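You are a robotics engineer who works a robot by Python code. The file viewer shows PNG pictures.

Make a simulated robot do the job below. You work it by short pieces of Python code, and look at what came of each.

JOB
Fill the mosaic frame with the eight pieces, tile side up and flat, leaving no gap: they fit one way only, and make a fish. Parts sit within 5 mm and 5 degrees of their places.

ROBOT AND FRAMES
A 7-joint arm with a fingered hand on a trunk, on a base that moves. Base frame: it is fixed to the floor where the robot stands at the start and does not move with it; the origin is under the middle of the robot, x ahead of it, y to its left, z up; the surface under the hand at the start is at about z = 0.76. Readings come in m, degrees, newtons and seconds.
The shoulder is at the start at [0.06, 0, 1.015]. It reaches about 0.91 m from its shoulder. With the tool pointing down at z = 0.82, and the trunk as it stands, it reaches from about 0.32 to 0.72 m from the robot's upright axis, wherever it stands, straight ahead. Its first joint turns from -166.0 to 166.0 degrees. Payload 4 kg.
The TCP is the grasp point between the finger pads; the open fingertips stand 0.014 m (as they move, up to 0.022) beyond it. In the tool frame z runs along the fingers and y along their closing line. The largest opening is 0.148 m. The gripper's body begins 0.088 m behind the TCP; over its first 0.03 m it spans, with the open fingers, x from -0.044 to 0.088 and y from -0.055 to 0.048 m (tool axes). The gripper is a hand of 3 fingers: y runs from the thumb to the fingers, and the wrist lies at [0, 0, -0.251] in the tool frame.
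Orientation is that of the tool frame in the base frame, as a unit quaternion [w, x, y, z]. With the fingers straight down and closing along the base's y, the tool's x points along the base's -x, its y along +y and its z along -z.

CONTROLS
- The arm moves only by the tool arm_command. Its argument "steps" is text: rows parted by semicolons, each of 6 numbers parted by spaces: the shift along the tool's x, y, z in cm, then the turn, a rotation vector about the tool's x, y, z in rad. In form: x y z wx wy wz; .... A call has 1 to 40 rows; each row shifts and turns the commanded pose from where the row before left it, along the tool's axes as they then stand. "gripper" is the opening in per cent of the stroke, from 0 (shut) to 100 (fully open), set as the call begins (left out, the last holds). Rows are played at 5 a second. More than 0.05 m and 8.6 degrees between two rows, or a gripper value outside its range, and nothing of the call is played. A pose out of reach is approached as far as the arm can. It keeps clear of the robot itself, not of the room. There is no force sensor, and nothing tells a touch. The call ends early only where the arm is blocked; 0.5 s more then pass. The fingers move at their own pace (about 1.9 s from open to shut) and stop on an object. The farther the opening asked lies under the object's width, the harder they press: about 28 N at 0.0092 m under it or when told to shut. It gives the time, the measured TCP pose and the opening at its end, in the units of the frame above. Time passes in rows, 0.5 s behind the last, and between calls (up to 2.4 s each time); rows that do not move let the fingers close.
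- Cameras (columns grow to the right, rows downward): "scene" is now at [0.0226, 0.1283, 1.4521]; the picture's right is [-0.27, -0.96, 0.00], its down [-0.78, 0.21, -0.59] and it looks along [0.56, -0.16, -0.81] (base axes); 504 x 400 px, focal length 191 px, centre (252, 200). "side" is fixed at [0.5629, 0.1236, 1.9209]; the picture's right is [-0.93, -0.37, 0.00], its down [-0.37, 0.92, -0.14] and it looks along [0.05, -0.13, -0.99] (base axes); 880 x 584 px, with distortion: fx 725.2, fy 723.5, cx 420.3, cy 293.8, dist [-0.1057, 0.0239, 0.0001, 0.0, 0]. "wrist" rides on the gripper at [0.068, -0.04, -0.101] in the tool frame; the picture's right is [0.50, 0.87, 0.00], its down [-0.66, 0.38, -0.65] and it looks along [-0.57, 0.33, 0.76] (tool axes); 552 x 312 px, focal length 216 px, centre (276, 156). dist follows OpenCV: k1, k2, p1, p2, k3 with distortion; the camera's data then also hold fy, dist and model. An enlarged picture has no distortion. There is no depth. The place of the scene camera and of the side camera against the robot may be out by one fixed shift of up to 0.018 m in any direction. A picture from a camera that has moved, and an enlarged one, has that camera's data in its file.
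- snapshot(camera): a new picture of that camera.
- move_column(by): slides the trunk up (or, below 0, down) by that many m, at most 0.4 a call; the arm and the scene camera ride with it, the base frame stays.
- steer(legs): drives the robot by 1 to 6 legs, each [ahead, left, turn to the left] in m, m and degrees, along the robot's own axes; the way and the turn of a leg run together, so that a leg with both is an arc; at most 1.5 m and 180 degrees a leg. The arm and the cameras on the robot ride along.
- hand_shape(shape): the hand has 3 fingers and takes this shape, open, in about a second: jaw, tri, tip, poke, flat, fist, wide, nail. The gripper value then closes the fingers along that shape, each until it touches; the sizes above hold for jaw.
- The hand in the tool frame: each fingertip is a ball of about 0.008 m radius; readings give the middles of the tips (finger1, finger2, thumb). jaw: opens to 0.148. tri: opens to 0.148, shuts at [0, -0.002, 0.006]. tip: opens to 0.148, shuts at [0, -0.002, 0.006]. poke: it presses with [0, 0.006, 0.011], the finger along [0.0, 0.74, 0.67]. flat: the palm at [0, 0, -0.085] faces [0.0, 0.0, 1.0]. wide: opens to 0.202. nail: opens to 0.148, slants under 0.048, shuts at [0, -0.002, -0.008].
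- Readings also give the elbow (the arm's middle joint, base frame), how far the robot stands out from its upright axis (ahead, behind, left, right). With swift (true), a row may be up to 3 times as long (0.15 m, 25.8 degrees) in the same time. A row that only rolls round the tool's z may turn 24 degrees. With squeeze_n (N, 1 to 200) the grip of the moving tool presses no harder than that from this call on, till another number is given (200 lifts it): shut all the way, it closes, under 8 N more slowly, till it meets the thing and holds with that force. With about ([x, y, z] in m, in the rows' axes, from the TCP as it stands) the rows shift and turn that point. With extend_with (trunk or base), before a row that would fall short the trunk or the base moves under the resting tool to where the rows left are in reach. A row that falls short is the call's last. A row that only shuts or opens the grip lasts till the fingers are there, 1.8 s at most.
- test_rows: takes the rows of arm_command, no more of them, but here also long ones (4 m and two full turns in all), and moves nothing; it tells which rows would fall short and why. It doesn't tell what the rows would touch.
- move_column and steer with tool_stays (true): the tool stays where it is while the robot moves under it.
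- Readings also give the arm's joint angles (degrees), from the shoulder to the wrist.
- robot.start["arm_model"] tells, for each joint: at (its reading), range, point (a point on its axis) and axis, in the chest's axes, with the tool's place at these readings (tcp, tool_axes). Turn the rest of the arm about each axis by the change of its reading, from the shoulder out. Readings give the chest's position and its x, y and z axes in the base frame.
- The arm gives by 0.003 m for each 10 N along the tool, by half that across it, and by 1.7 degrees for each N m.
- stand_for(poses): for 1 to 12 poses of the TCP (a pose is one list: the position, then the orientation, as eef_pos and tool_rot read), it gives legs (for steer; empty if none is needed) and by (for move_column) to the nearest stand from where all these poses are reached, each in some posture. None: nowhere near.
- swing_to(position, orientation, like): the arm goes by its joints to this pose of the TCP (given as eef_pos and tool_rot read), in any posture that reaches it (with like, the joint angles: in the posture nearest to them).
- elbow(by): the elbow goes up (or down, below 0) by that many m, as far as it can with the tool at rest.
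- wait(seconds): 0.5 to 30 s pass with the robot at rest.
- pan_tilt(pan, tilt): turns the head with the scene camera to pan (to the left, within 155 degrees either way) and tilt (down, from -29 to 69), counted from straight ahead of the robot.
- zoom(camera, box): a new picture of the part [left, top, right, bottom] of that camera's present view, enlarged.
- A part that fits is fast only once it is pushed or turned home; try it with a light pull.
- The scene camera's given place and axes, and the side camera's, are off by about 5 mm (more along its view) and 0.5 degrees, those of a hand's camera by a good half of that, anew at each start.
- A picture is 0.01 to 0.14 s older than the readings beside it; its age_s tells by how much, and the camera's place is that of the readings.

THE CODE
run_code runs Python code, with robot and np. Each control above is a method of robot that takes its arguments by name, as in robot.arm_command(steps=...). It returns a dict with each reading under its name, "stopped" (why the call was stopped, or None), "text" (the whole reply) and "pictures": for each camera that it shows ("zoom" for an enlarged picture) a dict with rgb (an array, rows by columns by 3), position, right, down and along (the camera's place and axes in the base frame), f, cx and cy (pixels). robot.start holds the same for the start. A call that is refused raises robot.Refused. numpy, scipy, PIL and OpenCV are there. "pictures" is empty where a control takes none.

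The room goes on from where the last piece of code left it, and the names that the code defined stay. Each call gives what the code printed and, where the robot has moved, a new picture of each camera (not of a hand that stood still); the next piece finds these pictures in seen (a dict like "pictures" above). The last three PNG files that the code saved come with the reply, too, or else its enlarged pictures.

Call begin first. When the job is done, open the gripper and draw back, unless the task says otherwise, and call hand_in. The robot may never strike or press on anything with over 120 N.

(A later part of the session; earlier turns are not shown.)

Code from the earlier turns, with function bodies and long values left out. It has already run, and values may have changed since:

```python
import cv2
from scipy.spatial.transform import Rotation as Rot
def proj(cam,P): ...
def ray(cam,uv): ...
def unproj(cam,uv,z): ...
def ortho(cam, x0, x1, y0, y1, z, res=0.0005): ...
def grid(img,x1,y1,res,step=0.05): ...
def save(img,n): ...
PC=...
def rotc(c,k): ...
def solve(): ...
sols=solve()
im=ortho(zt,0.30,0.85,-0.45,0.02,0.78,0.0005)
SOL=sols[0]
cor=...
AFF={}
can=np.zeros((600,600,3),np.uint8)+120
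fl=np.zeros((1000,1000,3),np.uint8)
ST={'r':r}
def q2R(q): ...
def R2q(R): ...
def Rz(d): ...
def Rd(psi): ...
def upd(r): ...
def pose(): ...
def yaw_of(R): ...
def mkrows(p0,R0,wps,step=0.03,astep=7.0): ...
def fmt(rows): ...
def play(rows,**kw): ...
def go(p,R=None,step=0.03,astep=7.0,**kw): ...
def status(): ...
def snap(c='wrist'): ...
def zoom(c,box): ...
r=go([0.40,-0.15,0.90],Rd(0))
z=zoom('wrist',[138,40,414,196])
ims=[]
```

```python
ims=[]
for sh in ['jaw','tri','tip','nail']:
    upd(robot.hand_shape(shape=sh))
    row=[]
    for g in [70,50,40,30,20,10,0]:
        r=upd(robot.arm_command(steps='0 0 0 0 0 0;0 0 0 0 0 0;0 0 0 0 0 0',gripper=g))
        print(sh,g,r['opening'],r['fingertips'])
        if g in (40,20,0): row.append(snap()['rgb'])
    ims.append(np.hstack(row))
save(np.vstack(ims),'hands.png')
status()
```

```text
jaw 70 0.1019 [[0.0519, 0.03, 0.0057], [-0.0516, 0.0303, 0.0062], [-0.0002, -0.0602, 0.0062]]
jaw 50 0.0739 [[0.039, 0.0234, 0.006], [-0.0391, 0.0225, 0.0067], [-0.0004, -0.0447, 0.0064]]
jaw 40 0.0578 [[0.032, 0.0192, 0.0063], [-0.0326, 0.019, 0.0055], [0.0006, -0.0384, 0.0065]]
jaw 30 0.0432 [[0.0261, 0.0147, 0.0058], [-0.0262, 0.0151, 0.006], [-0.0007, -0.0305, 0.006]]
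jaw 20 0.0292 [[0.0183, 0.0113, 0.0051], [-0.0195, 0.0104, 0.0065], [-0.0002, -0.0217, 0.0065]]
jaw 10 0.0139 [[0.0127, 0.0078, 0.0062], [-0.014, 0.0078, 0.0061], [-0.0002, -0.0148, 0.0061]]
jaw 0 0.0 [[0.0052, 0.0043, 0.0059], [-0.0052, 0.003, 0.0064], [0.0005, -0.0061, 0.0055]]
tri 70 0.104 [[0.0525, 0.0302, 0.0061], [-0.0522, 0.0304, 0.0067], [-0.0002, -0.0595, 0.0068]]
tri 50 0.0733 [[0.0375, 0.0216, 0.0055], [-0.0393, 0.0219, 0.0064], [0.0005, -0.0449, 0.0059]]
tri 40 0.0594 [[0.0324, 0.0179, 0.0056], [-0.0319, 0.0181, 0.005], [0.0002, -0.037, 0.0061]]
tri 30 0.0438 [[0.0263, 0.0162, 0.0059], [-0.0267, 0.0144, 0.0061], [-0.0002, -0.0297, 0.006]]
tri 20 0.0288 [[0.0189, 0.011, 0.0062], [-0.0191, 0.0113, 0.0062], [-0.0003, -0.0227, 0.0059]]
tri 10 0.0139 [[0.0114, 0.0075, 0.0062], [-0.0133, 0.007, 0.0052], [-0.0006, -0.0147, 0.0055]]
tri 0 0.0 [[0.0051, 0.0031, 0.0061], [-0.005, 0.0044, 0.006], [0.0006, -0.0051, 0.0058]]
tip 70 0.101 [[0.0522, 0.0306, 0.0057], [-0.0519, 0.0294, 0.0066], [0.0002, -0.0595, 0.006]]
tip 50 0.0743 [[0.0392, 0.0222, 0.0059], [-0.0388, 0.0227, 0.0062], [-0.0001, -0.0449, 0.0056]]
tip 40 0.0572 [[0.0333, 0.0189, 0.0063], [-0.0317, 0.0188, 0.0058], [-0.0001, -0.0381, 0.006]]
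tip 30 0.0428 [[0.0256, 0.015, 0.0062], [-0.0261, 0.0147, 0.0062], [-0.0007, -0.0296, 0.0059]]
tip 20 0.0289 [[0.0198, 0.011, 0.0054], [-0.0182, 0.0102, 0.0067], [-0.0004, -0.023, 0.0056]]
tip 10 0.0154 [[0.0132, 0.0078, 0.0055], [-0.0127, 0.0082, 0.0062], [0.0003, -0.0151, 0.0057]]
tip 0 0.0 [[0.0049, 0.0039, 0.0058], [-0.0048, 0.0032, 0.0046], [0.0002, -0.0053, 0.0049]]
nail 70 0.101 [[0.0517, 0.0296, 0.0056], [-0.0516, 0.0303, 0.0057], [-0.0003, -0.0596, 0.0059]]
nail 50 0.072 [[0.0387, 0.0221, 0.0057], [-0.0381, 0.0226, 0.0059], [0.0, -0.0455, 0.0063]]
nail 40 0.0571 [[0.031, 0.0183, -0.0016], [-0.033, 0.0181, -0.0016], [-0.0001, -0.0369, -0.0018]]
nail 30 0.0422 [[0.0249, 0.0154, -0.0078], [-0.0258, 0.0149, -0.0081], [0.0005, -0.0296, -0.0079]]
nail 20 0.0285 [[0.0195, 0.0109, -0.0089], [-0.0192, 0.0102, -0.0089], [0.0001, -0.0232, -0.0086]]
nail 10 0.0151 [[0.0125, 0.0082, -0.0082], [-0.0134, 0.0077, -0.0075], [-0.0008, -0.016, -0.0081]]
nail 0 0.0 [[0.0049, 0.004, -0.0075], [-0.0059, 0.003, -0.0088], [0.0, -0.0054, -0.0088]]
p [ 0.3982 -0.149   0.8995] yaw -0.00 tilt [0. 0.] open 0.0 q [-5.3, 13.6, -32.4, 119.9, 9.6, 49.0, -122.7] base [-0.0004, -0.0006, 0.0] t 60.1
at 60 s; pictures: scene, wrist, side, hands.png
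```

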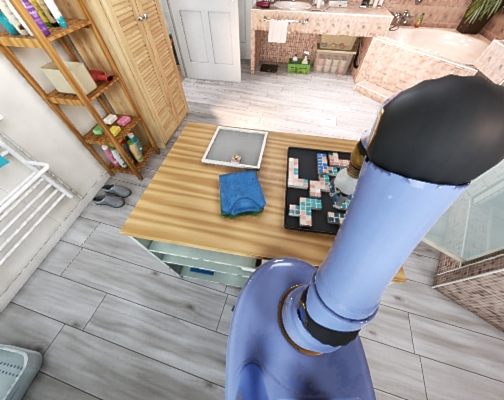

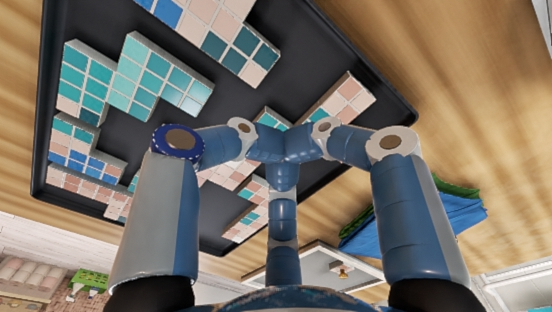

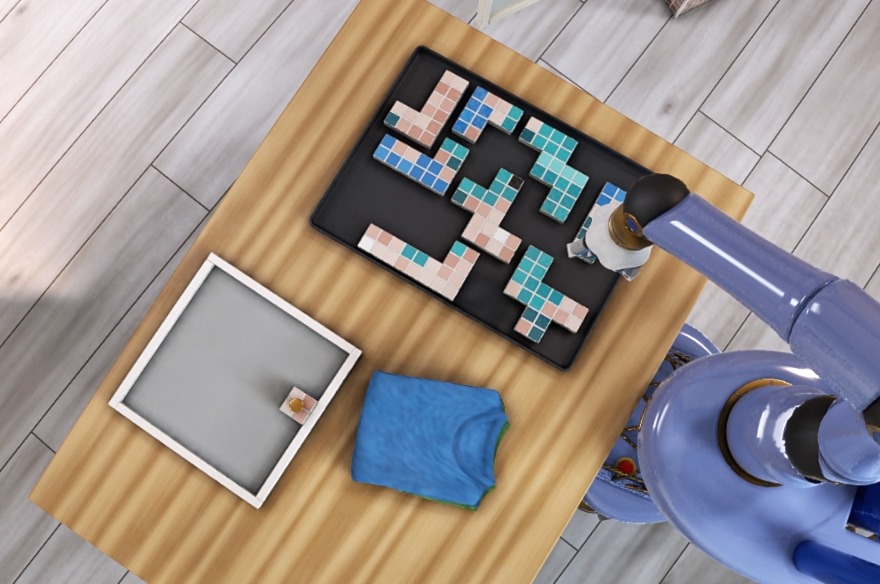

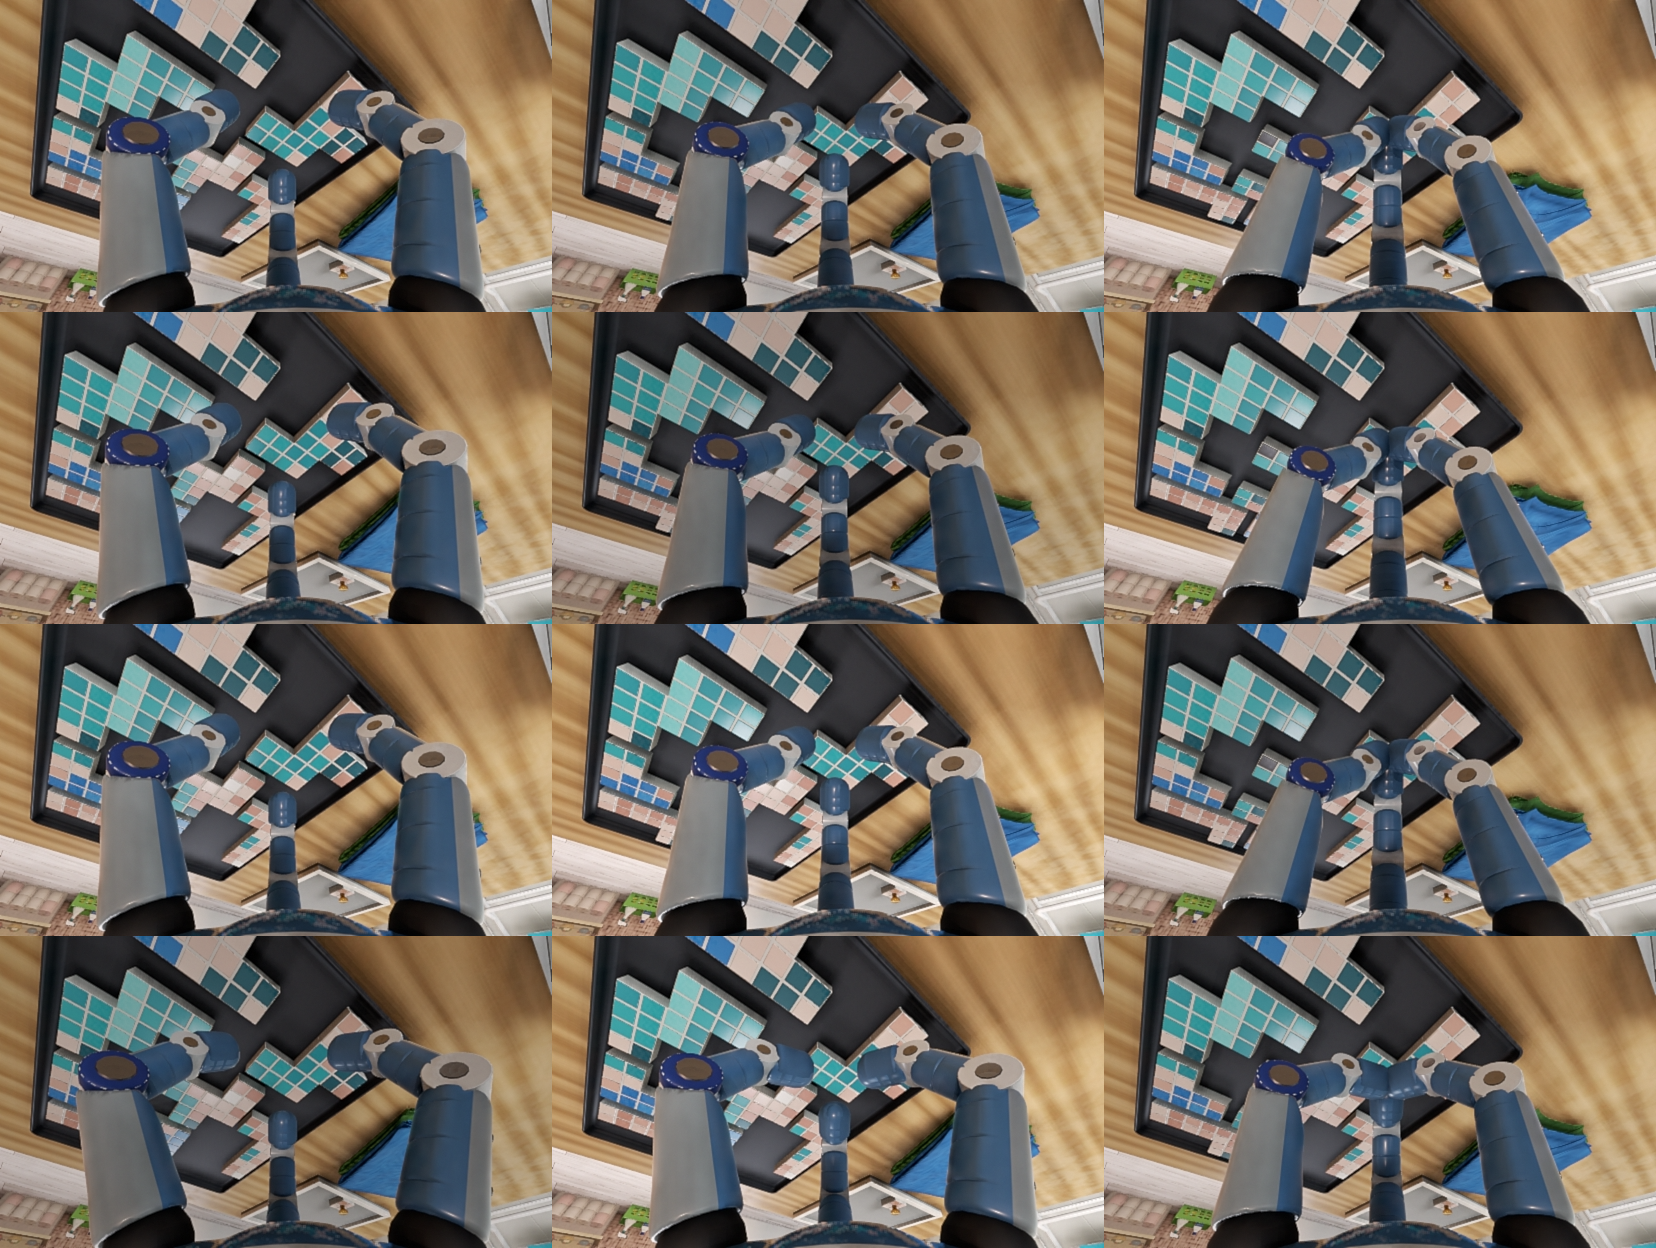

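```python
upd(robot.hand_shape(shape='jaw'))
go([0.40,0.15,0.95],Rd(0),gripper=100); status()
side=snap('side')
CELL=0.044; ZT=0.78
# piece frame: local (u,v): u = column*CELL (to the right), v = row*CELL (down); pose (x,y,th): world = o + Rz(th)@(-v,-u)
def R2(th): c,s=np.cos(th),np.sin(th); return np.array([[c,-s],[s,c]])
def l2w(ps,uv,z):
    uv=np.asarray(uv,float); xy=np.stack([-uv[...,1],-uv[...,0]],-1)@R2(ps[2]).T+ps[:2]
    return np.concatenate([xy,np.full(xy.shape[:-1]+(1,),z)],-1)
PS={}
for n,M in AFF.items():
    PS[n]=np.array([0.85-M[1,2]*0.0005,0.02-M[0,2]*0.0005,-np.arctan2(M[1,0],M[0,0])])
def dims(n): return max(a for a,b in PC[n])+1,max(b for a,b in PC[n])+1
def sample(cam,P,interp=cv2.INTER_LINEAR,img=None):
    uv,d=proj(cam,P); uv[d<=0]=-10
    return cv2.remap(cam['rgb'] if img is None else img,(uv[...,0]-0.5).astype(np.float32),(uv[...,1]-0.5).astype(np.float32),interp)
MG=0.012
def lgrid(n,res,mg=MG):
    h,w=dims(n)
    U,V=np.meshgrid(np.arange(-mg,w*CELL+mg,res)+res/2,np.arange(-mg,h*CELL+mg,res)+res/2)
    return np.stack([U,V],-1)
def zoom_on(c,cam,P,pad=4):
    uv,_=proj(cam,np.array(P).reshape(-1,3)); lo=uv.min(0)-pad; hi=uv.max(0)+pad
    H,W=cam['rgb'].shape[:2]
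    return zoom(c,[max(0,lo[0]),max(0,lo[1]),min(W,hi[0]),min(H,hi[1])])
TZ={}; TM={}
for n in PC:
    G=lgrid(n,0.00025); P=l2w(PS[n],G,ZT)
    TZ[n]=zoom_on('side',side,P[::20,::20]); TM[n]=sample(TZ[n],P,cv2.INTER_CUBIC); print(n,TZ[n]['f'])
def tile(ims,cols):
    h=max(i.shape[0] for i in ims); w=max(i.shape[1] for i in ims); rows=-(-len(ims)//cols)
    o=np.zeros((rows*h,cols*w,3),np.uint8)
    for k,i in enumerate(ims): o[k//cols*h:k//cols*h+i.shape[0],k%cols*w:k%cols*w+i.shape[1]]=i
    return o
save(tile([TM[n] for n in 'EFGH'],2),'t.png')
FZ=zoom('side',[100,245,370,515])
fz2=zoom('side',[260,340,370,440]); save(fz2['rgb'],'f.png')
```

```text
p [0.4018 0.1498 0.9482] yaw -0.00 tilt [ 0.   -0.23] open 0.1464 q [-34.8, 7.8, -11.9, 115.0, 1.7, 57.5, -67.9] base [-0.0004, -0.0006, 0.0] t 63.8
A 3327.3
B 3816.5
C 3568.6
D 4366.8
E 3078.1
F 3106.4
G 2975.3
H 3394.3
at 64 s; pictures: scene, wrist, side, t.png, f.png
```

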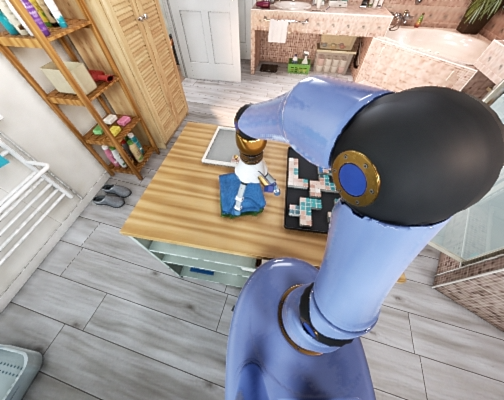

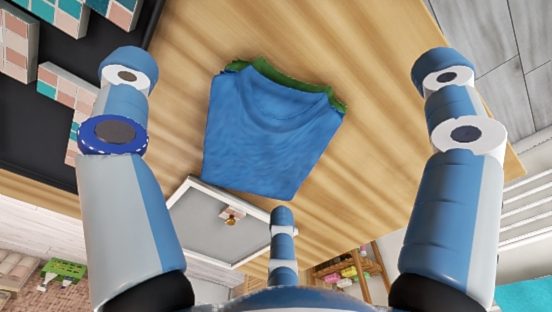

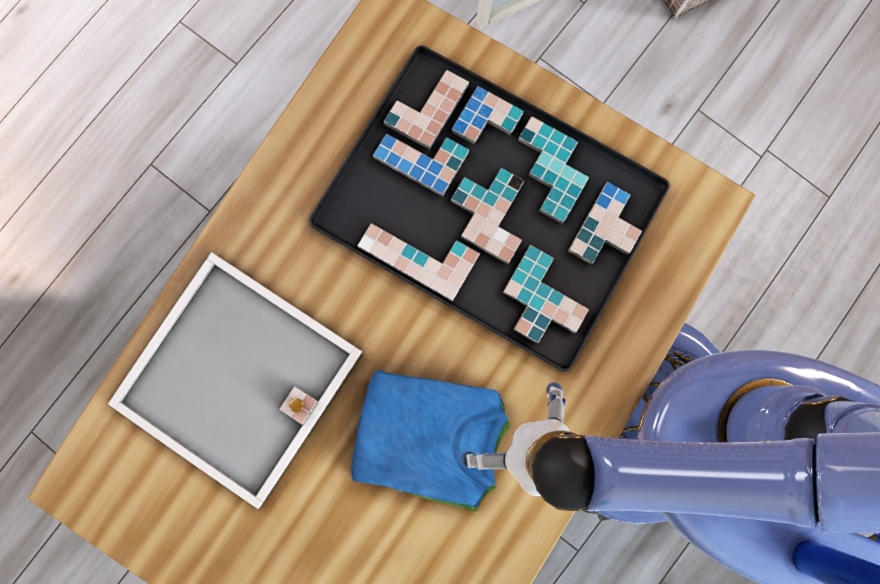

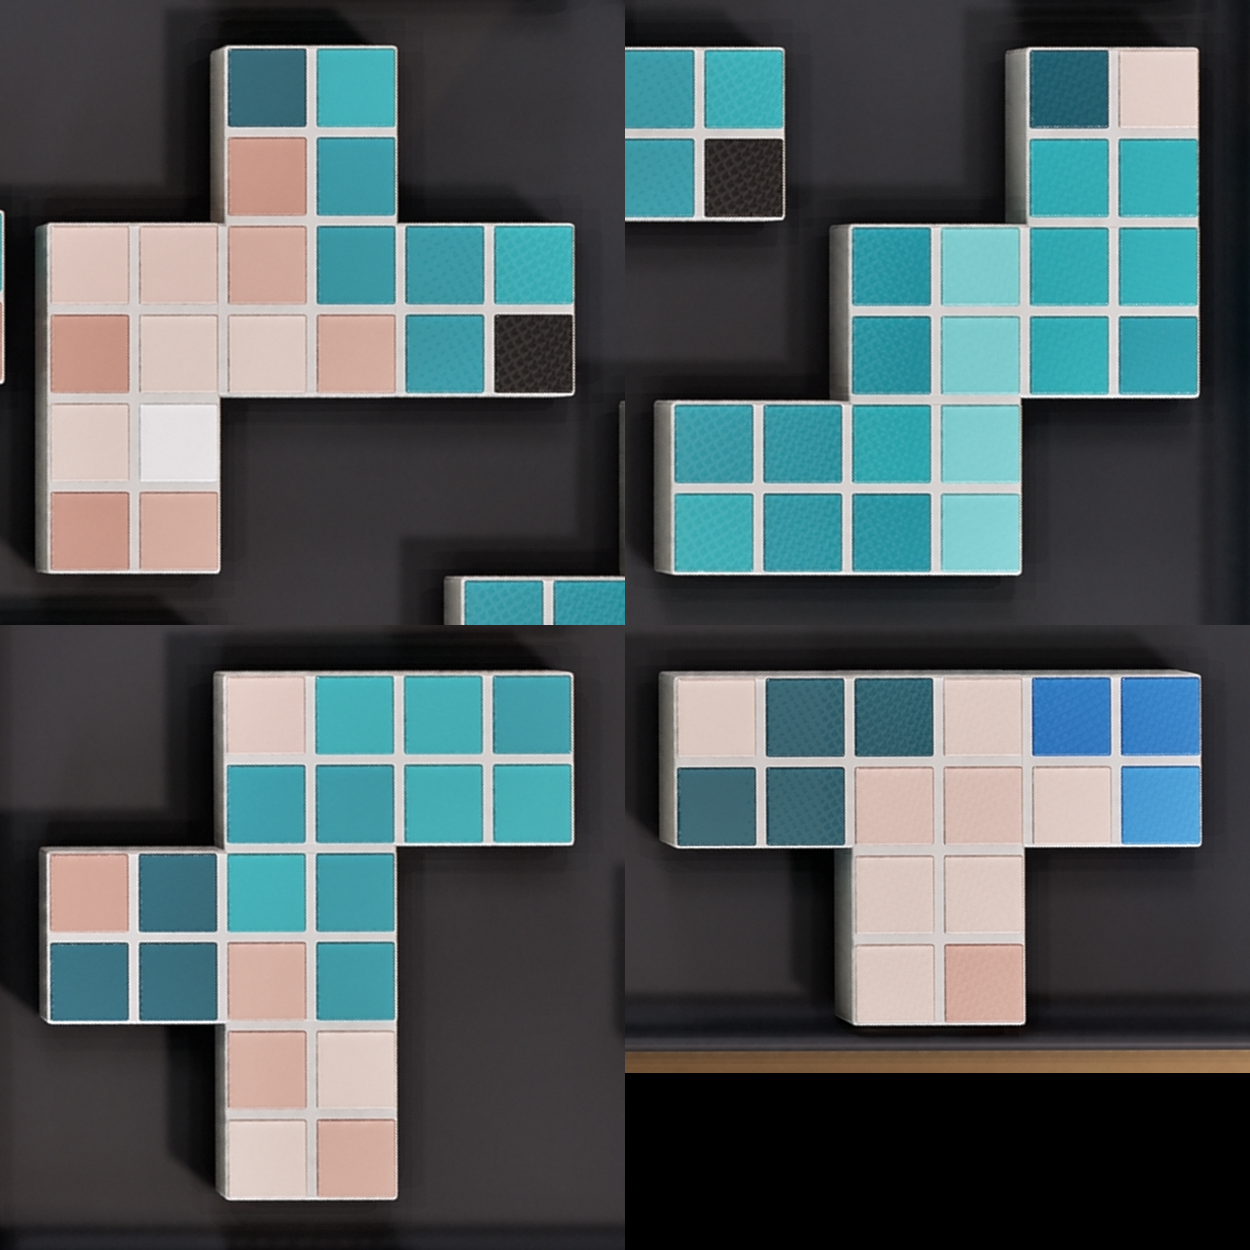

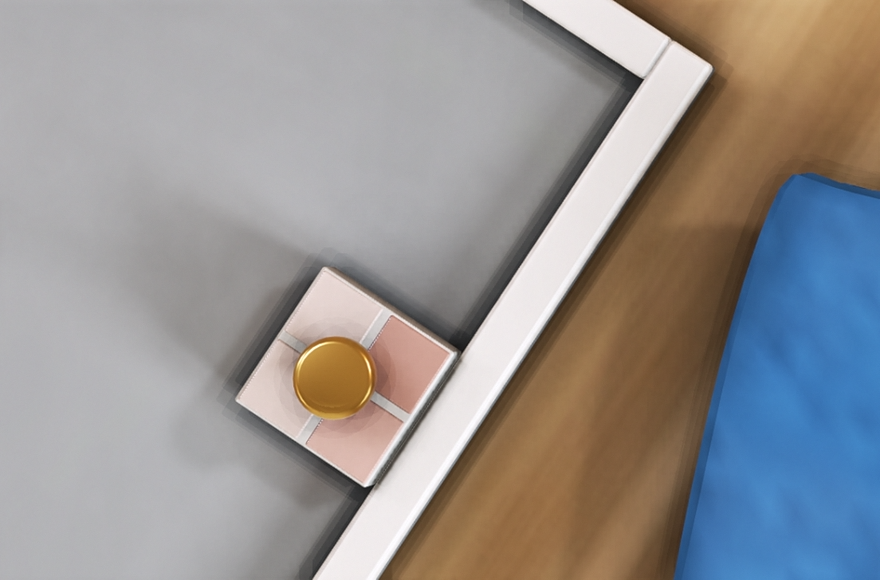

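```python
from scipy.optimize import least_squares
from scipy import ndimage as ndi
def pmask(n,G,inset=0.0):
    def ins(G):
        a=np.floor(G[...,1]/CELL).astype(int); b=np.floor(G[...,0]/CELL).astype(int)
        m=np.zeros(G.shape[:-1],bool)
        for c in PC[n]: m|=(a==c[0])&(b==c[1])
        return m
    m=ins(G)
    if inset>0:
        for du in(-1,1):
            for dv in(-1,1): m&=ins(G+np.array([du,dv])*inset)
    return m
def synth(n,img,res):
    G=lgrid(n,res); p=CELL/2
    fr=np.abs((G/p)%1-0.5)*p; d=fr.max(-1)
    al=np.clip((0.0098-d)/res+0.5,0,1)[...,None]
    m=pmask(n,G,0.002)
    gc=np.median(img[m&(d>0.0105)],0)
    out=np.zeros(img.shape,np.float32); I=np.floor(G/p).astype(int)
    for a,b in PC[n]:
        for i in(0,1):
            for j in(0,1):
                s=(I[...,0]==2*b+j)&(I[...,1]==2*a+i)
                out[s]=np.median(img[s&(d<0.007)],0)
    return out*al+gc*(1-al),m
TS={}
for n in PC:
    G=lgrid(n,0.00025); x=np.r_[PS[n],1.0]
    sy,m=synth(n,TM[n],0.00025); m=pmask(n,G,0.003)
    for sg in(4,1.5):
        syb=cv2.GaussianBlur(sy.astype(np.float32),(0,0),sg)[::2,::2][m[::2,::2]]; Gm=G[::2,::2][m[::2,::2]]
        ib=cv2.GaussianBlur(TZ[n]['rgb'].astype(np.float32),(0,0),sg*0.7)
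        def f(x):
            uv,_=proj(TZ[n],l2w(x[:3],Gm*x[3],ZT))
            return (np.stack([ndi.map_coordinates(ib[...,c],[uv[:,1]-.5,uv[:,0]-.5],order=1) for c in range(3)],-1)-syb).ravel()
        x=least_squares(f,x,x_scale=[.001,.001,.01,.01],diff_step=None).x
    PS[n]=x[:3]; TM[n]=sample(TZ[n],l2w(x[:3],G*x[3],ZT),cv2.INTER_CUBIC); TS[n]=synth(n,TM[n],0.00025)[0]
    print(n,x[:2].round(4),np.degrees(x[2]).round(2),(x[3]*44).round(2))
PS0={n:PS[n].copy() for n in PS}
def hires(boxes=((0,0,276,156),(276,0,552,156),(0,156,276,312),(276,156,552,312))):
    zs=[zoom('wrist',b) for b in boxes]
    c=dict(zs[0]); c['rgb']=np.vstack([np.hstack([zs[0]['rgb'],zs[1]['rgb']]),np.hstack([zs[2]['rgb'],zs[3]['rgb']])])
    c['tp'],c['tR']=pose(); c['tips']=np.array(ST['r']['fingertips']); c['q']=np.array(ST['r']['joint angles'])
    return c
V=[]
for p,psi in [([0.45,-0.17,0.90],0),([0.48,-0.2,0.87],-60),([0.5,-0.2,0.90],-120),([0.55,-0.2,0.87],-180),([0.52,-0.15,0.90],-240),([0.56,-0.2,0.86],-290)]:
    go(p,Rd(psi)); upd(robot.wait(seconds=0.5)); status(); V.append(hires())
print({k:v for k,v in V[0].items() if k!='rgb'})
save(tile([v['rgb'][::2,::2] for v in V],2),'v.png')
```

```text
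A [ 0.7449 -0.0547] -8.2 44.33
B [ 0.7797 -0.2041] -8.27 44.34
C [ 0.7859 -0.2648] -8.21 44.3
D [ 0.6767 -0.295 ] -8.4 44.27
E [ 0.6399 -0.139 ] -8.29 44.36
F [ 0.5812 -0.2351] -8.28 44.37
G [ 0.5064 -0.03  ] -8.28 44.3
H [ 0.426  -0.1769] -8.29 44.38
p [ 0.4488 -0.1701  0.9   ] yaw 0.11 tilt [-0.11  0.34] open 0.1464 q [-1.3, 22.1, -30.4, 108.2, 13.9, 53.5, -125.7] base [-0.0004, -0.0006, 0.0] t 67.1
p [ 0.4818 -0.2003  0.8703] yaw -60.16 tilt [0.16 0.04] open 0.1464 q [-4.9, 34.2, -40.8, 100.4, 26.6, 55.4, -76.4] base [-0.0004, -0.0006, 0.0] t 69.7
p [ 0.4993 -0.1991  0.9   ] yaw -119.90 tilt [-0.04 -0.16] open 0.1464 q [-13.3, 39.2, -54.6, 94.6, 34.6, 64.7, -20.7] base [-0.0004, -0.0006, 0.0] t 72.5
p [ 0.5507 -0.1999  0.8692] yaw -179.89 tilt [ 0.   -0.23] open 0.1464 q [-14.2, 54.3, -62.6, 83.8, 49.2, 71.9, 36.1] base [-0.0004, -0.0006, 0.0] t 75.2
p [ 0.5199 -0.1496  0.9003] yaw 119.59 tilt [-0.1   0.06] open 0.1464 q [-28.7, 54.9, -77.6, 94.1, 54.9, 77.7, 92.8] base [-0.0004, -0.0006, 0.0] t 77.9
p [ 0.56   -0.2009  0.8606] yaw 70.21 tilt [-0.16  0.03] open 0.1464 q [-17.5, 66.7, -77.3, 81.5, 64.7, 82.0, 140.3] base [-0.0004, -0.0006, 0.0] t 80.4
{'position': array([ 0.3794, -0.2116,  1.001 ]), 'right': array([-0.5015,  0.8652,  0.0018]), 'down': array([0.6555, 0.3786, 0.6535]), 'along': array([ 0.5647,  0.3289, -0.7569]), 'f': 433.0, 'cx': 552.0, 'cy': 312.0, 'age_s': 0.038, 'tp': array([ 0.4488, -0.1701,  0.9   ]), 'tR': array([[-0.999996  , -0.00199398, -0.00200598],
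       [-0.00200598,  0.99998   ,  0.00599793],
       [ 0.00199398,  0.00600193, -0.99998   ]]), 'tips': array([[ 0.0709,  0.0407,  0.006 ],
       [-0.0705,  0.0405,  0.0057],
       [ 0.0004, -0.082 ,  0.0055]]), 'q': array([  -1.3,   22.1,  -30.4,  108.2,   13.9,   53.5, -125.7])}
at 80 s; pictures: scene, wrist, side, v.png
```

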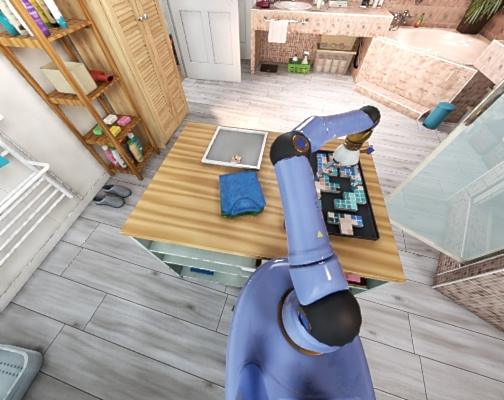

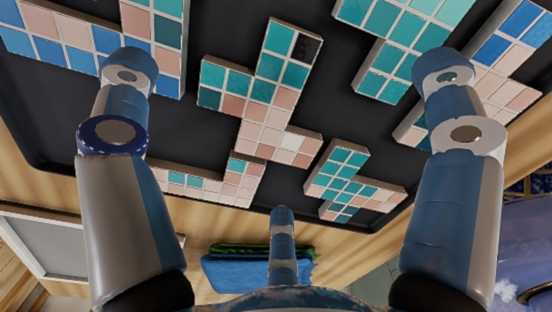

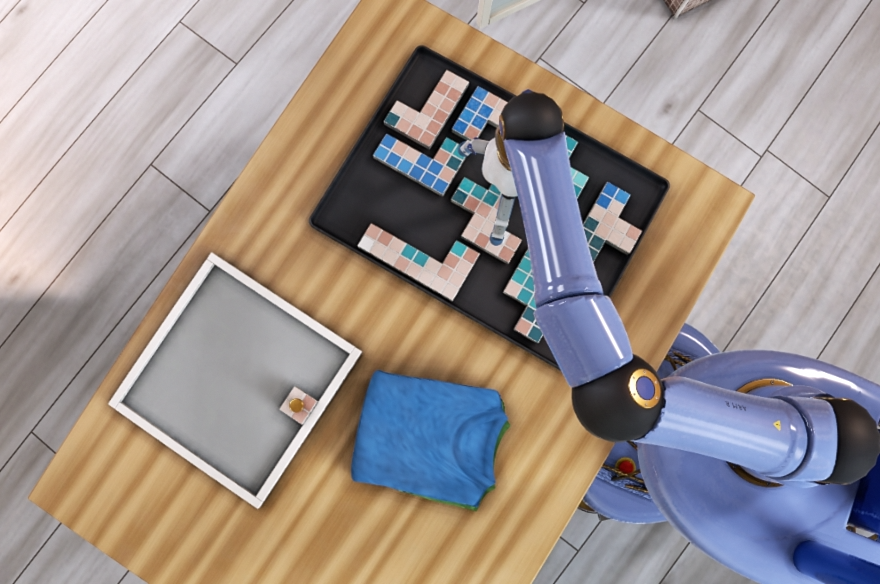

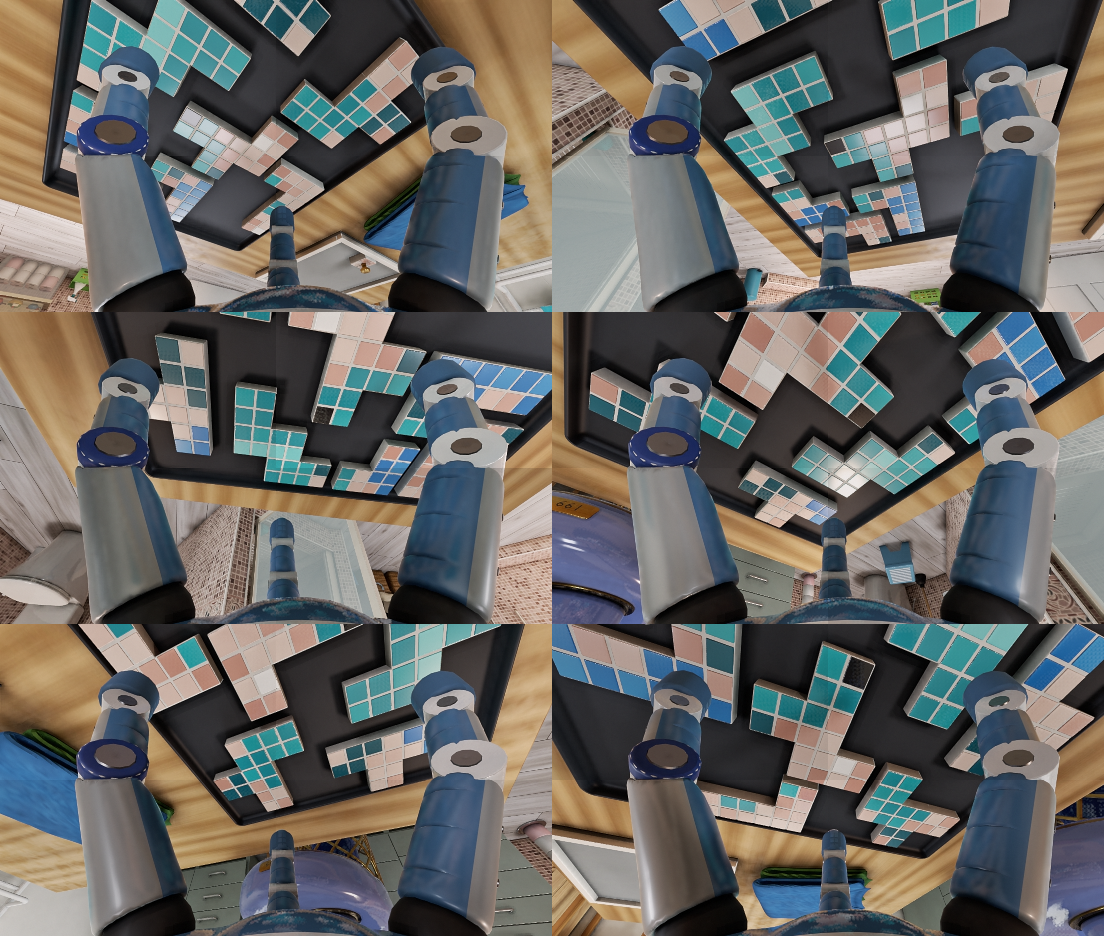

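```python
def camR(c): return np.stack([c['right'],c['down'],c['along']],1)
for v in V: print((v['tR'].T@(v['position']-v['tp'])).round(4),np.degrees(Rot.from_matrix(v['tR'].T@camR(v)).as_rotvec()).round(2))
def feat(img,s=1.0):
    f=img.astype(np.float32); f=np.log(f+25)
    return cv2.GaussianBlur(f,(0,0),s)-cv2.GaussianBlur(f,(0,0),6)
def nodes(n):
    h,w=dims(n); out=[]
    for i in range(2*h+1):
        for j in range(2*w+1):
            g=np.array([j,i])*CELL/2
            if pmask(n,g[None],0.004)[0]: out.append(g)
    return np.array(out)
TMH={n:cv2.resize(TM[n],None,fx=.5,fy=.5,interpolation=cv2.INTER_AREA) for n in TM}
def subpix(r):
    i,j=np.unravel_index(np.argmax(r),r.shape); s=r[i,j]
    if i in(0,r.shape[0]-1) or j in(0,r.shape[1]-1): return j,i,-1
    di=0.5*(r[i-1,j]-r[i+1,j])/(r[i-1,j]-2*s+r[i+1,j]); dj=0.5*(r[i,j-1]-r[i,j+1])/(r[i,j-1]-2*s+r[i,j+1])
    return j+dj,i+di,s
def match_nodes(cam,n,fn,sr=0.006,thr=0.75,hw=0.012):
    # fn: local uv -> world ; returns list of (node, pixel, score)
    res=0.0005; mg=0.03; G=lgrid(n,res,mg); P=fn(G); I=feat(sample(cam,P)); T=feat(TMH[n]); out=[]
    h=int(hw/res); s=int(sr/res); H,W=cam['rgb'].shape[:2]
    for g in nodes(n):
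        uv,d=proj(cam,fn(g))
        if d<=0 or not(5<uv[0]<W-5 and 5<uv[1]<H-5): continue
        cj,ci=np.round((g+MG)/res).astype(int); t=T[ci-h:ci+h,cj-h:cj+h]
        cj,ci=np.round((g+mg)/res).astype(int); w=I[ci-h-s:ci+h+s,cj-h-s:cj+h+s]
        j,i,sc=subpix(cv2.matchTemplate(w,t,cv2.TM_CCOEFF_NORMED))
        if sc>thr:
            g2=g+np.array([j-s,i-s])*res
            out.append((g,proj(cam,fn(g2))[0],sc,g2-g))
    return out
for k,v in enumerate(V):
    for n in PC:
        m=match_nodes(v,n,lambda G:l2w(PS[n],G,ZT),sr=0.016,thr=0.7)
        if len(m)>1: print(k,n,len(m),(np.median([x[3] for x in m],0)*1000).round(1),(np.std([x[3] for x in m],0)*1000).round(1))
save(tile([ortho(v,0.3,0.8,-0.42,0.0,ZT,0.001) for v in V]+[ortho(side,0.3,0.8,-0.42,0.0,ZT,0.001)],4),'v.png')
```

```text
[ 0.0697 -0.0408 -0.1011] [-36.75 -21.51  57.28]
[ 0.0681 -0.0405 -0.1007] [-36.78 -21.45  57.23]
[ 0.069  -0.0386 -0.103 ] [-37.   -21.34  57.38]
[ 0.0687 -0.0383 -0.1023] [-37.04 -21.37  57.37]
[ 0.0686 -0.0382 -0.1032] [-37.04 -21.27  57.16]
[ 0.0686 -0.039  -0.1013] [-37.06 -21.42  57.39]
0 A 3 [-13.6   6.9] [0.4 0.8]
0 B 4 [-15.2   9.4] [0.2 0.3]
0 E 4 [-15.    6.3] [0.1 0.4]
0 F 3 [5.1 5.5] [0.2 0.2]
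0 G 8 [-14.6   4.1] [0.1 0.2]
1 D 2 [2.4 3.7] [0.3 0.1]
1 F 3 [2.9 0.3] [0.3 0.3]
2 B 3 [-13.7  -6. ] [0.1 0.3]
2 D 5 [-14.4  -5.2] [0.2 0.3]
2 E 6 [-13.9  -5.3] [0.1 0.2]
2 F 9 [-15.1  -5.2] [0.2 0.1]
2 H 5 [-15.2  -6.7] [0.1 0.1]
3 E 7 [-8.6 -2.4] [0.1 0.1]
3 F 6 [-9.8 -2.4] [0.2 0.3]
3 G 4 [-7.3 -5. ] [9.3 0.6]
3 H 7 [-10.1  -5. ] [0.2 0.3]
4 A 3 [-6.3  4. ] [10.4  0.1]
4 E 3 [-7.8  3.6] [0.1 0.1]
4 F 3 [-9.   3.5] [0.1 0. ]
4 G 9 [-6.9  1.7] [6.8 0.3]
4 H 6 [-8.6  2.4] [0.1 0.2]
5 A 4 [-8.4  6.3] [0.5 0.3]
5 B 5 [-10.6   8.3] [0.2 9. ]
5 E 8 [-10.8   5.8] [0.2 0.2]
5 F 2 [-12.9   5.7] [0. 0.]
5 G 9 [-10.7   4.1] [0.2 0.2]
5 H 2 [-12.6   4.7] [0.1 0.1]
at 80 s; pictures: v.png
```

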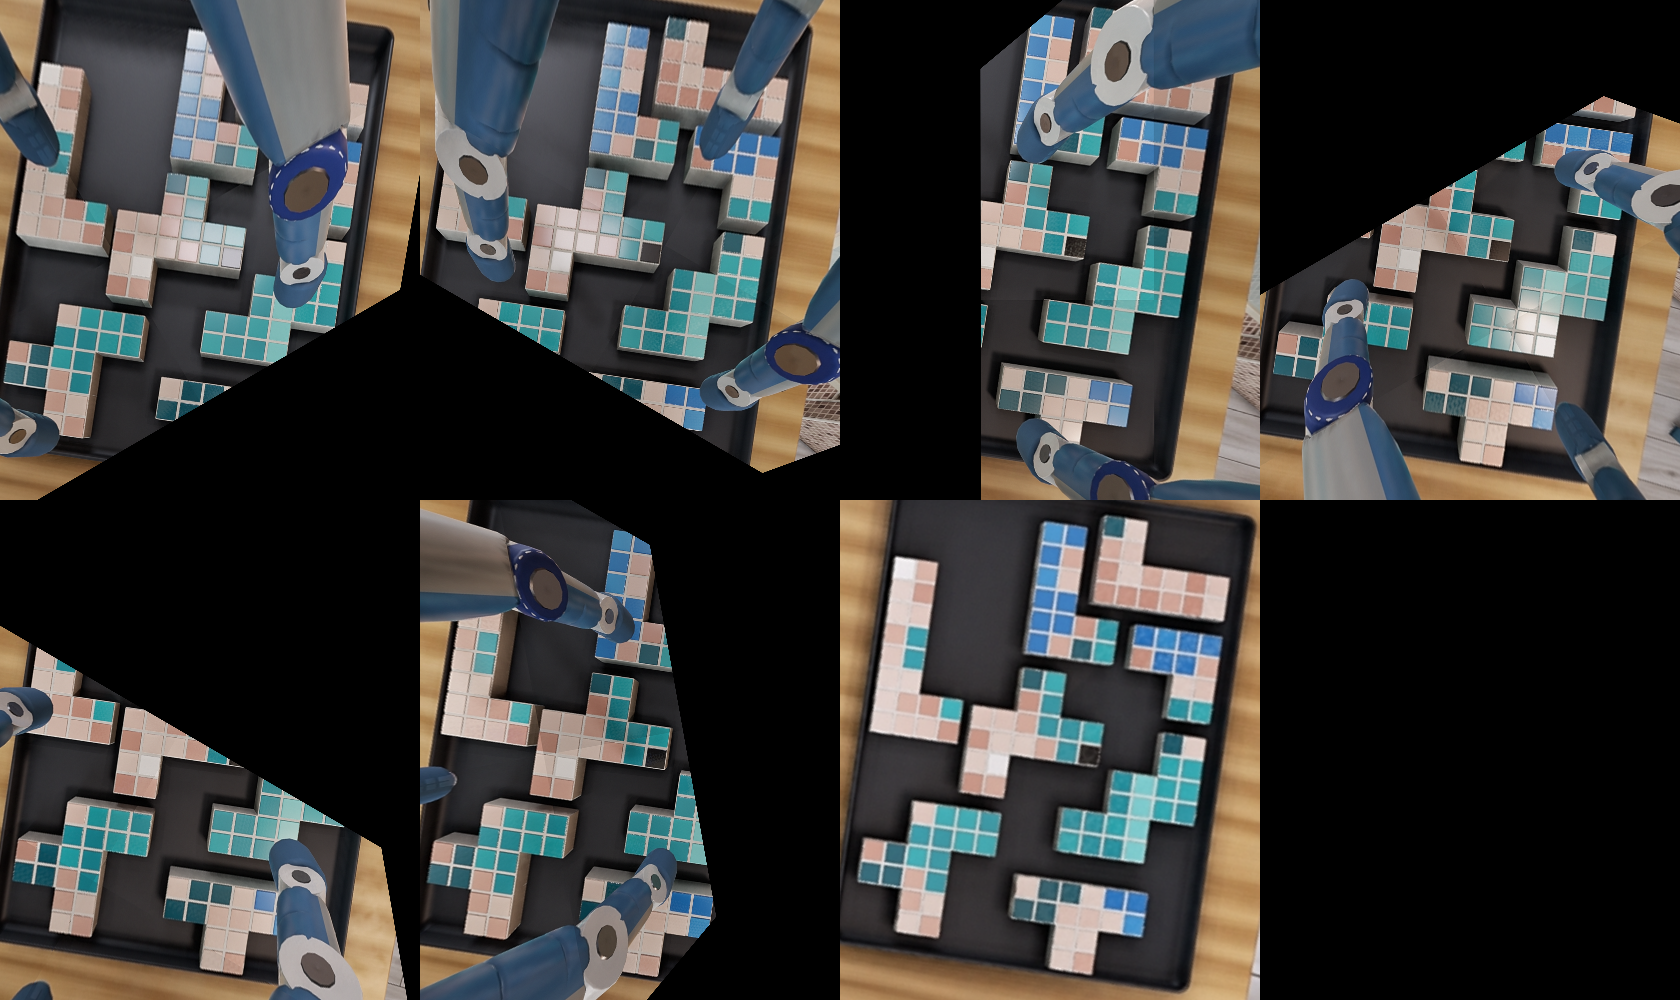

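```python
for n in PS: PS[n]=PS0[n]+np.array([0,0.012,0])
def collect(V,fix,sr,zt,sc=1.0,thr=0.7):
    obs=[]
    for k,v in enumerate(V):
        c=fix(v)
        for n in PC:
            m=match_nodes(c,n,lambda G:l2w(PS[n],G*sc,zt),sr=sr,thr=thr)
            if len(m)>1:
                md=np.median([x[3] for x in m],0)
                obs+=[(k,n,x[0],x[1]) for x in m if np.linalg.norm(x[3]-md)<0.0015]
    return obs
def fixcam(c,d):
    c=dict(c); R=camR(c); c['position']=c['position']+R@d[:3]; R=R@Rot.from_rotvec(d[3:6]).as_matrix()
    c['right'],c['down'],c['along']=R.T; return c
obs=collect(V,lambda v:v,0.011,ZT); print(len(obs))
NM=list(PC)
def ba(obs,V,perview=False,base=lambda v:v):
    K=np.array([o[0] for o in obs]); N=np.array([NM.index(o[1]) for o in obs]); Gs=np.array([o[2] for o in obs]); UV=np.array([o[3] for o in obs])
    x0=np.r_[np.zeros(6),ZT,1.0,np.concatenate([PS[n] for n in NM]),np.zeros(6*len(V))]
    def f(x):
        P=np.zeros((len(obs),3))
        for i in range(8): P[N==i]=l2w(x[8+3*i:11+3*i],Gs[N==i]*x[7],x[6])
        e=np.zeros((len(obs),2))
        for k,v in enumerate(V): e[K==k]=proj(fixcam(fixcam(base(v),x[:6]),x[32+6*k:38+6*k]),P[K==k])[0]-UV[K==k]
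        w=np.tile([1/0.0007]*3+[1/0.002]*3,len(V))*(0.3 if perview else 1000)
        return np.r_[e.ravel(),x[32:]*w,(x[8:32]-x0[8:32])*0.1]
    s=least_squares(f,x0,loss='soft_l1',f_scale=0.5,x_scale=0.001); e=s.fun[:2*len(obs)]
    print('rms',e.std().round(3),'mount',(s.x[:3]*1000).round(2),np.degrees(s.x[3:6]).round(3),'z',s.x[6].round(5),'cell',(s.x[7]*44).round(3))
    if perview: print((s.x[32:].reshape(-1,6)*[1000,1000,1000,57.3,57.3,57.3]).round(2))
    return s.x
x=ba(obs,V); x2=ba(obs,V,True)
```

```text
152
rms 0.829 mount [  -4.74   94.51 -110.01] [-0.215  0.23  -0.955] z 0.92397 cell 44.177
rms 0.163 mount [ -5.25  44.87 -52.65] [-0.095  0.259 -0.837] z 0.8472 cell 44.272
[[ 0.33  0.05 -0.05 -0.08  0.02  0.07]
 [ 0.07  0.72 -0.75 -0.02  0.1   0.08]
 [-0.45 -0.13  1.1   0.02 -0.04 -0.05]
 [-0.02 -0.49 -0.11  0.06  0.   -0.03]
 [ 0.17 -0.26  0.07 -0.01 -0.06 -0.01]
 [-0.11  0.18 -0.08  0.03 -0.01 -0.06]]
at 80 s; pictures: none, as the robot has not moved
```

```python
def tiltR(psi,a):
    # tilt about the camera's right axis: a>0 makes the camera look more straight down
    ax=np.array([0.5,0.866,0]); return Rd(psi)@Rot.from_rotvec(ax*np.radians(a)).as_matrix()
print(tiltR(0,30)@np.array([-0.57,0.33,0.76]))
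for p,psi,a in [([0.52,-0.18,0.89],-200,30),([0.55,-0.2,0.89],-130,30),([0.52,-0.2,0.90],-70,35),([0.50,-0.15,0.90],-10,30),([0.45,-0.18,0.90],-10,-12)]:
    go(p,tiltR(psi,a)); upd(robot.wait(seconds=0.5)); status(); print(ST['r']['elbow']); V.append(hires())
save(tile([v['rgb'][::2,::2] for v in V[6:]],2),'v.png')
```

```text
[ 0.16450484  0.09588039 -0.98749436]
p [ 0.5205 -0.1798  0.8905] yaw 156.15 tilt [28.29  4.86] open 0.1464 q [-23.5, 39.6, -69.9, 118.1, 82.6, 56.7, 18.4] base [-0.0004, -0.0006, 0.0] t 84.3
[0.2806, 0.0581, 1.2663]
p [ 0.5483 -0.201   0.8891] yaw -133.86 tilt [ 5.07 28.23] open 0.1464 q [7.5, 55.7, -51.1, 72.4, 62.0, 94.4, -21.6] base [-0.0004, -0.0006, 0.0] t 87.5
[0.3471, -0.064, 1.1844]
p [ 0.5219 -0.1998  0.9004] yaw -74.75 tilt [-25.05  20.9 ] open 0.1464 q [18.4, 64.9, -27.2, 38.5, 27.7, 114.8, -55.1] base [-0.0004, -0.0006, 0.0] t 90.1
[0.3565, -0.1157, 1.1282]
p [ 0.4984 -0.1492  0.9005] yaw -13.38 tilt [-26.92  -9.7 ] open 0.1464 q [-2.7, 46.6, -23.6, 72.1, -0.9, 88.4, -97.7] base [-0.0004, -0.0006, 0.0] t 92.9
[0.325, -0.001, 1.2227]
p [ 0.4498 -0.1809  0.9006] yaw -10.67 tilt [11.09  3.82] open 0.1464 q [14.5, 16.4, -17.8, 115.1, 20.6, 43.5, -125.4] base [-0.0004, -0.0006, 0.0] t 95.1
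[0.1821, -0.0453, 1.3298]
at 95 s; pictures: scene, wrist, side, v.png
```

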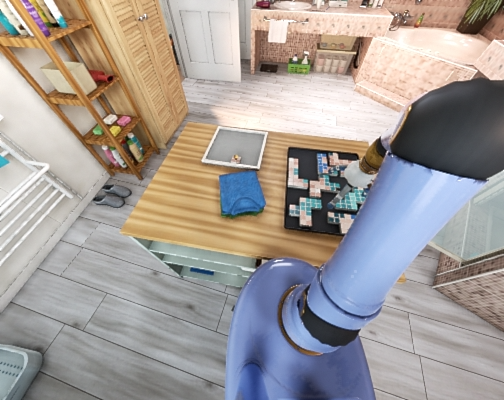

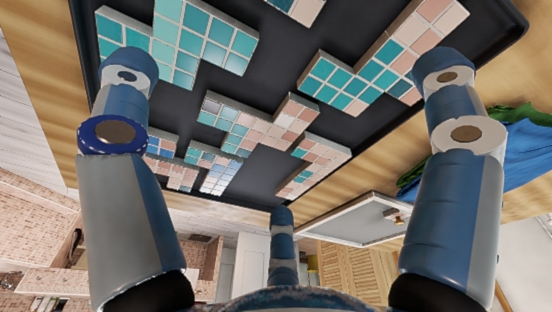

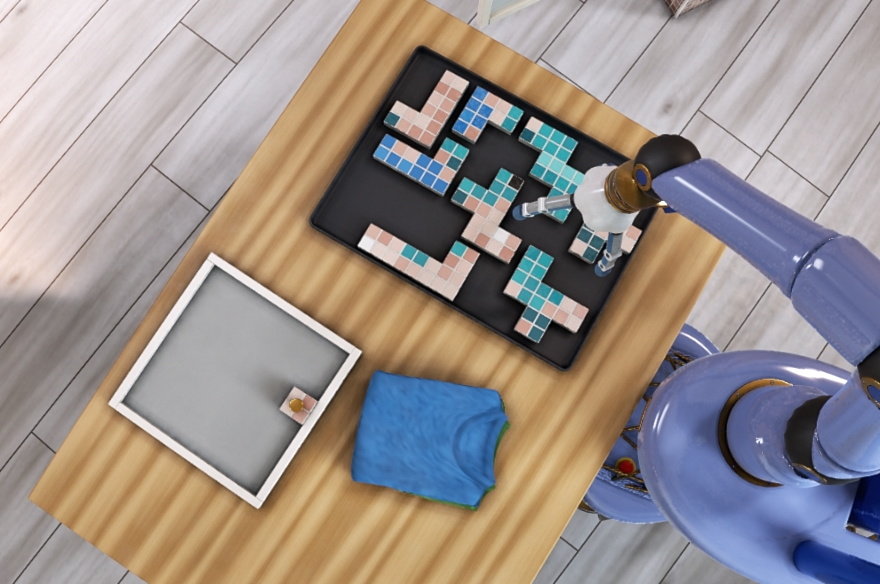

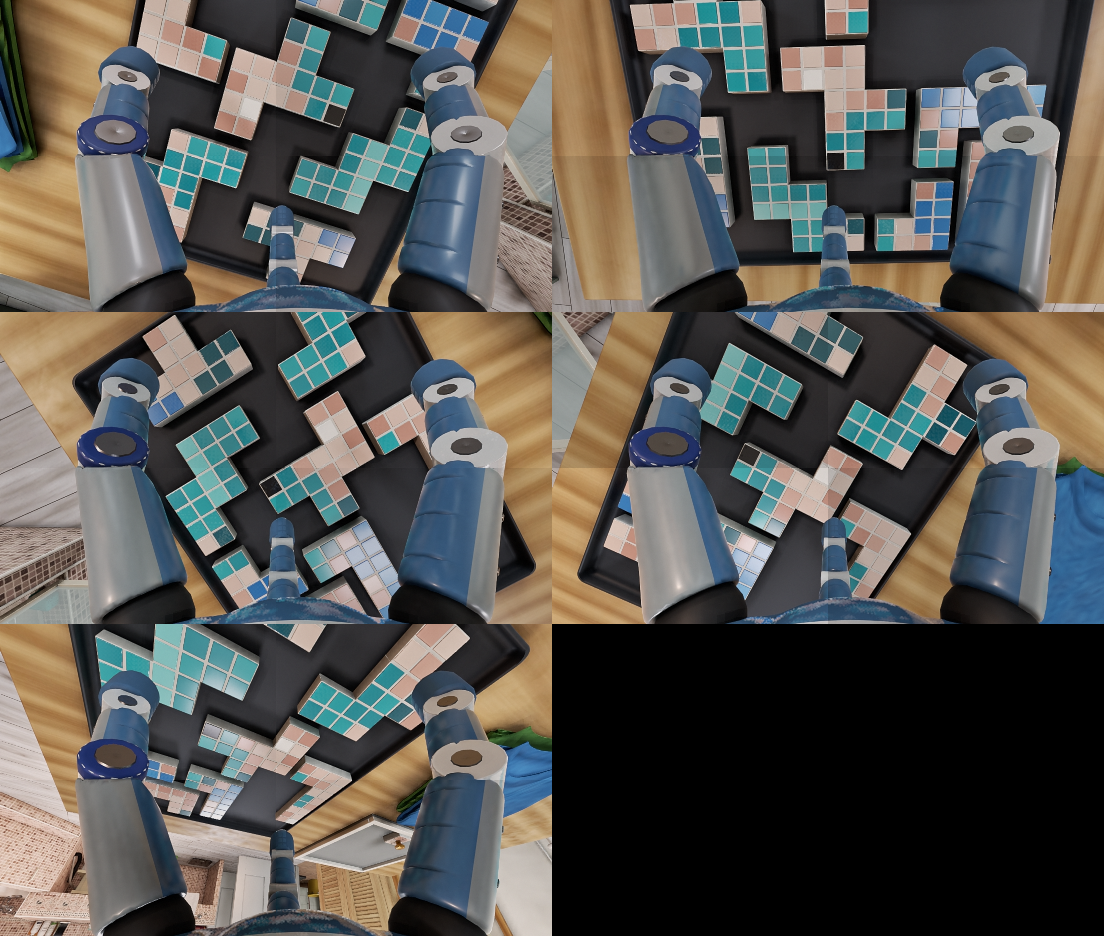

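```python
obs=collect(V,lambda v:v,0.011,ZT); print(len(obs),np.bincount([o[0] for o in obs]))
x=ba(obs,V,True)
for i,n in enumerate(NM): PS[n]=x[8+3*i:11+3*i]
obs=collect(V,lambda v:fixcam(v,x[:6]),0.004,x[6],x[7]); print(len(obs),np.bincount([o[0] for o in obs]))
x=ba(obs,V,True)
# the same, with the tool readings in place of the camera's own stated pose
Rm=Rot.from_matrix([v['tR'].T@camR(v) for v in V]).mean().as_matrix(); pm=np.mean([v['tR'].T@(v['position']-v['tp']) for v in V],0); print(pm,Rm)
def viaTool(v):
    c=dict(v); c['position']=v['tp']+v['tR']@pm; c['right'],c['down'],c['along']=(v['tR']@Rm).T; return c
x3=ba(obs,V,True,viaTool)
for i,n in enumerate(NM): print(n,x[8+3*i:10+3*i].round(4),np.degrees(x[10+3*i]).round(2),(x[8+3*i:11+3*i]-PS0[n]).round(4))
```

```text
307 [23 26 28 24 23 28 31 33 32 31 28]
rms 0.176 mount [-3.69  0.28 -1.49] [-0.125 -0.252 -0.265] z 0.77967 cell 44.249
[[ 0.2   0.79  0.34 -0.06  0.04  0.09]
 [-0.02  0.65 -0.94 -0.02  0.08  0.07]
 [-1.07 -0.2   0.93  0.01 -0.04 -0.04]
 [-0.28  0.09  0.13  0.08 -0.01 -0.02]
 [-0.18 -0.4  -0.34  0.03 -0.09 -0.01]
 [-0.34 -0.19 -0.61  0.05 -0.01 -0.04]
 [ 0.57  0.1   0.33 -0.04  0.02  0.04]
 [ 0.43  0.08 -0.66 -0.   -0.05 -0.08]
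 [-0.35 -0.41  0.4  -0.04 -0.04 -0.03]
 [ 0.42  0.14  0.    0.02  0.04  0.01]
 [ 0.44 -0.54  0.3  -0.02  0.05  0.01]]
309 [25 26 28 24 23 28 31 32 32 31 29]
rms 0.174 mount [-3.67  0.27 -1.45] [-0.126 -0.263 -0.246] z 0.77969 cell 44.237
[[ 0.2   0.75  0.34 -0.07  0.04  0.08]
 [-0.03  0.64 -0.97 -0.02  0.08  0.07]
 [-1.1  -0.17  0.91  0.02 -0.04 -0.04]
 [-0.3   0.09  0.14  0.08 -0.01 -0.02]
 [-0.19 -0.41 -0.35  0.03 -0.09 -0.  ]
 [-0.31 -0.17 -0.63  0.05 -0.01 -0.04]
 [ 0.58  0.09  0.33 -0.04  0.02  0.05]
 [ 0.48  0.05 -0.63 -0.01 -0.06 -0.08]
 [-0.36 -0.41  0.4  -0.04 -0.03 -0.03]
 [ 0.4   0.17  0.01  0.02  0.05  0.01]
 [ 0.45 -0.54  0.31 -0.02  0.05  0.  ]]
[ 0.06863292 -0.03955541 -0.1020106 ] [[ 5.00117667e-01 -6.55227832e-01 -5.66179129e-01]
 [ 8.65957229e-01  3.78890465e-01  3.26435436e-01]
 [ 6.30290662e-04 -6.53543039e-01  7.56889093e-01]]
rms 0.175 mount [-3.63 -0.18 -0.24] [-0.121 -0.261 -0.243] z 0.77914 cell 44.095
[[-0.18 -0.7   0.3   0.01 -0.11 -0.03]
 [-0.61 -0.31 -0.18  0.08  0.   -0.06]
 [ 0.02  0.11 -0.15 -0.   -0.01  0.03]
 [ 0.29  0.41 -0.04 -0.01  0.01  0.04]
 [ 0.48  0.68 -0.8  -0.06  0.07 -0.11]
 [ 0.05 -0.02  0.36 -0.08 -0.03  0.03]
 [-0.38  0.41  0.43  0.07  0.08  0.06]
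 [ 0.97 -0.98 -0.82 -0.06  0.02 -0.04]
 [ 0.14 -0.52  0.08 -0.01 -0.   -0.01]
 [-0.55  0.98  0.59  0.03 -0.05  0.04]
 [-0.1  -0.07  0.06  0.02  0.02  0.05]]
A [ 0.7463 -0.0421] -8.23 [ 0.0014  0.0125 -0.0005]
B [ 0.7806 -0.1912] -8.37 [ 0.001   0.0129 -0.0017]
C [ 0.7867 -0.2514] -7.92 [0.0008 0.0134 0.0051]
D [ 0.6779 -0.2815] -8.46 [ 0.0012  0.0136 -0.0009]
E [ 0.6413 -0.1261] -8.36 [ 0.0014  0.013  -0.0011]
F [ 0.5827 -0.2215] -8.32 [ 0.0014  0.0136 -0.0008]
G [ 0.5083 -0.0171] -8.31 [ 0.002   0.013  -0.0005]
H [ 0.428  -0.1633] -8.36 [ 0.002   0.0135 -0.0012]
at 95 s; pictures: none, as the robot has not moved
```

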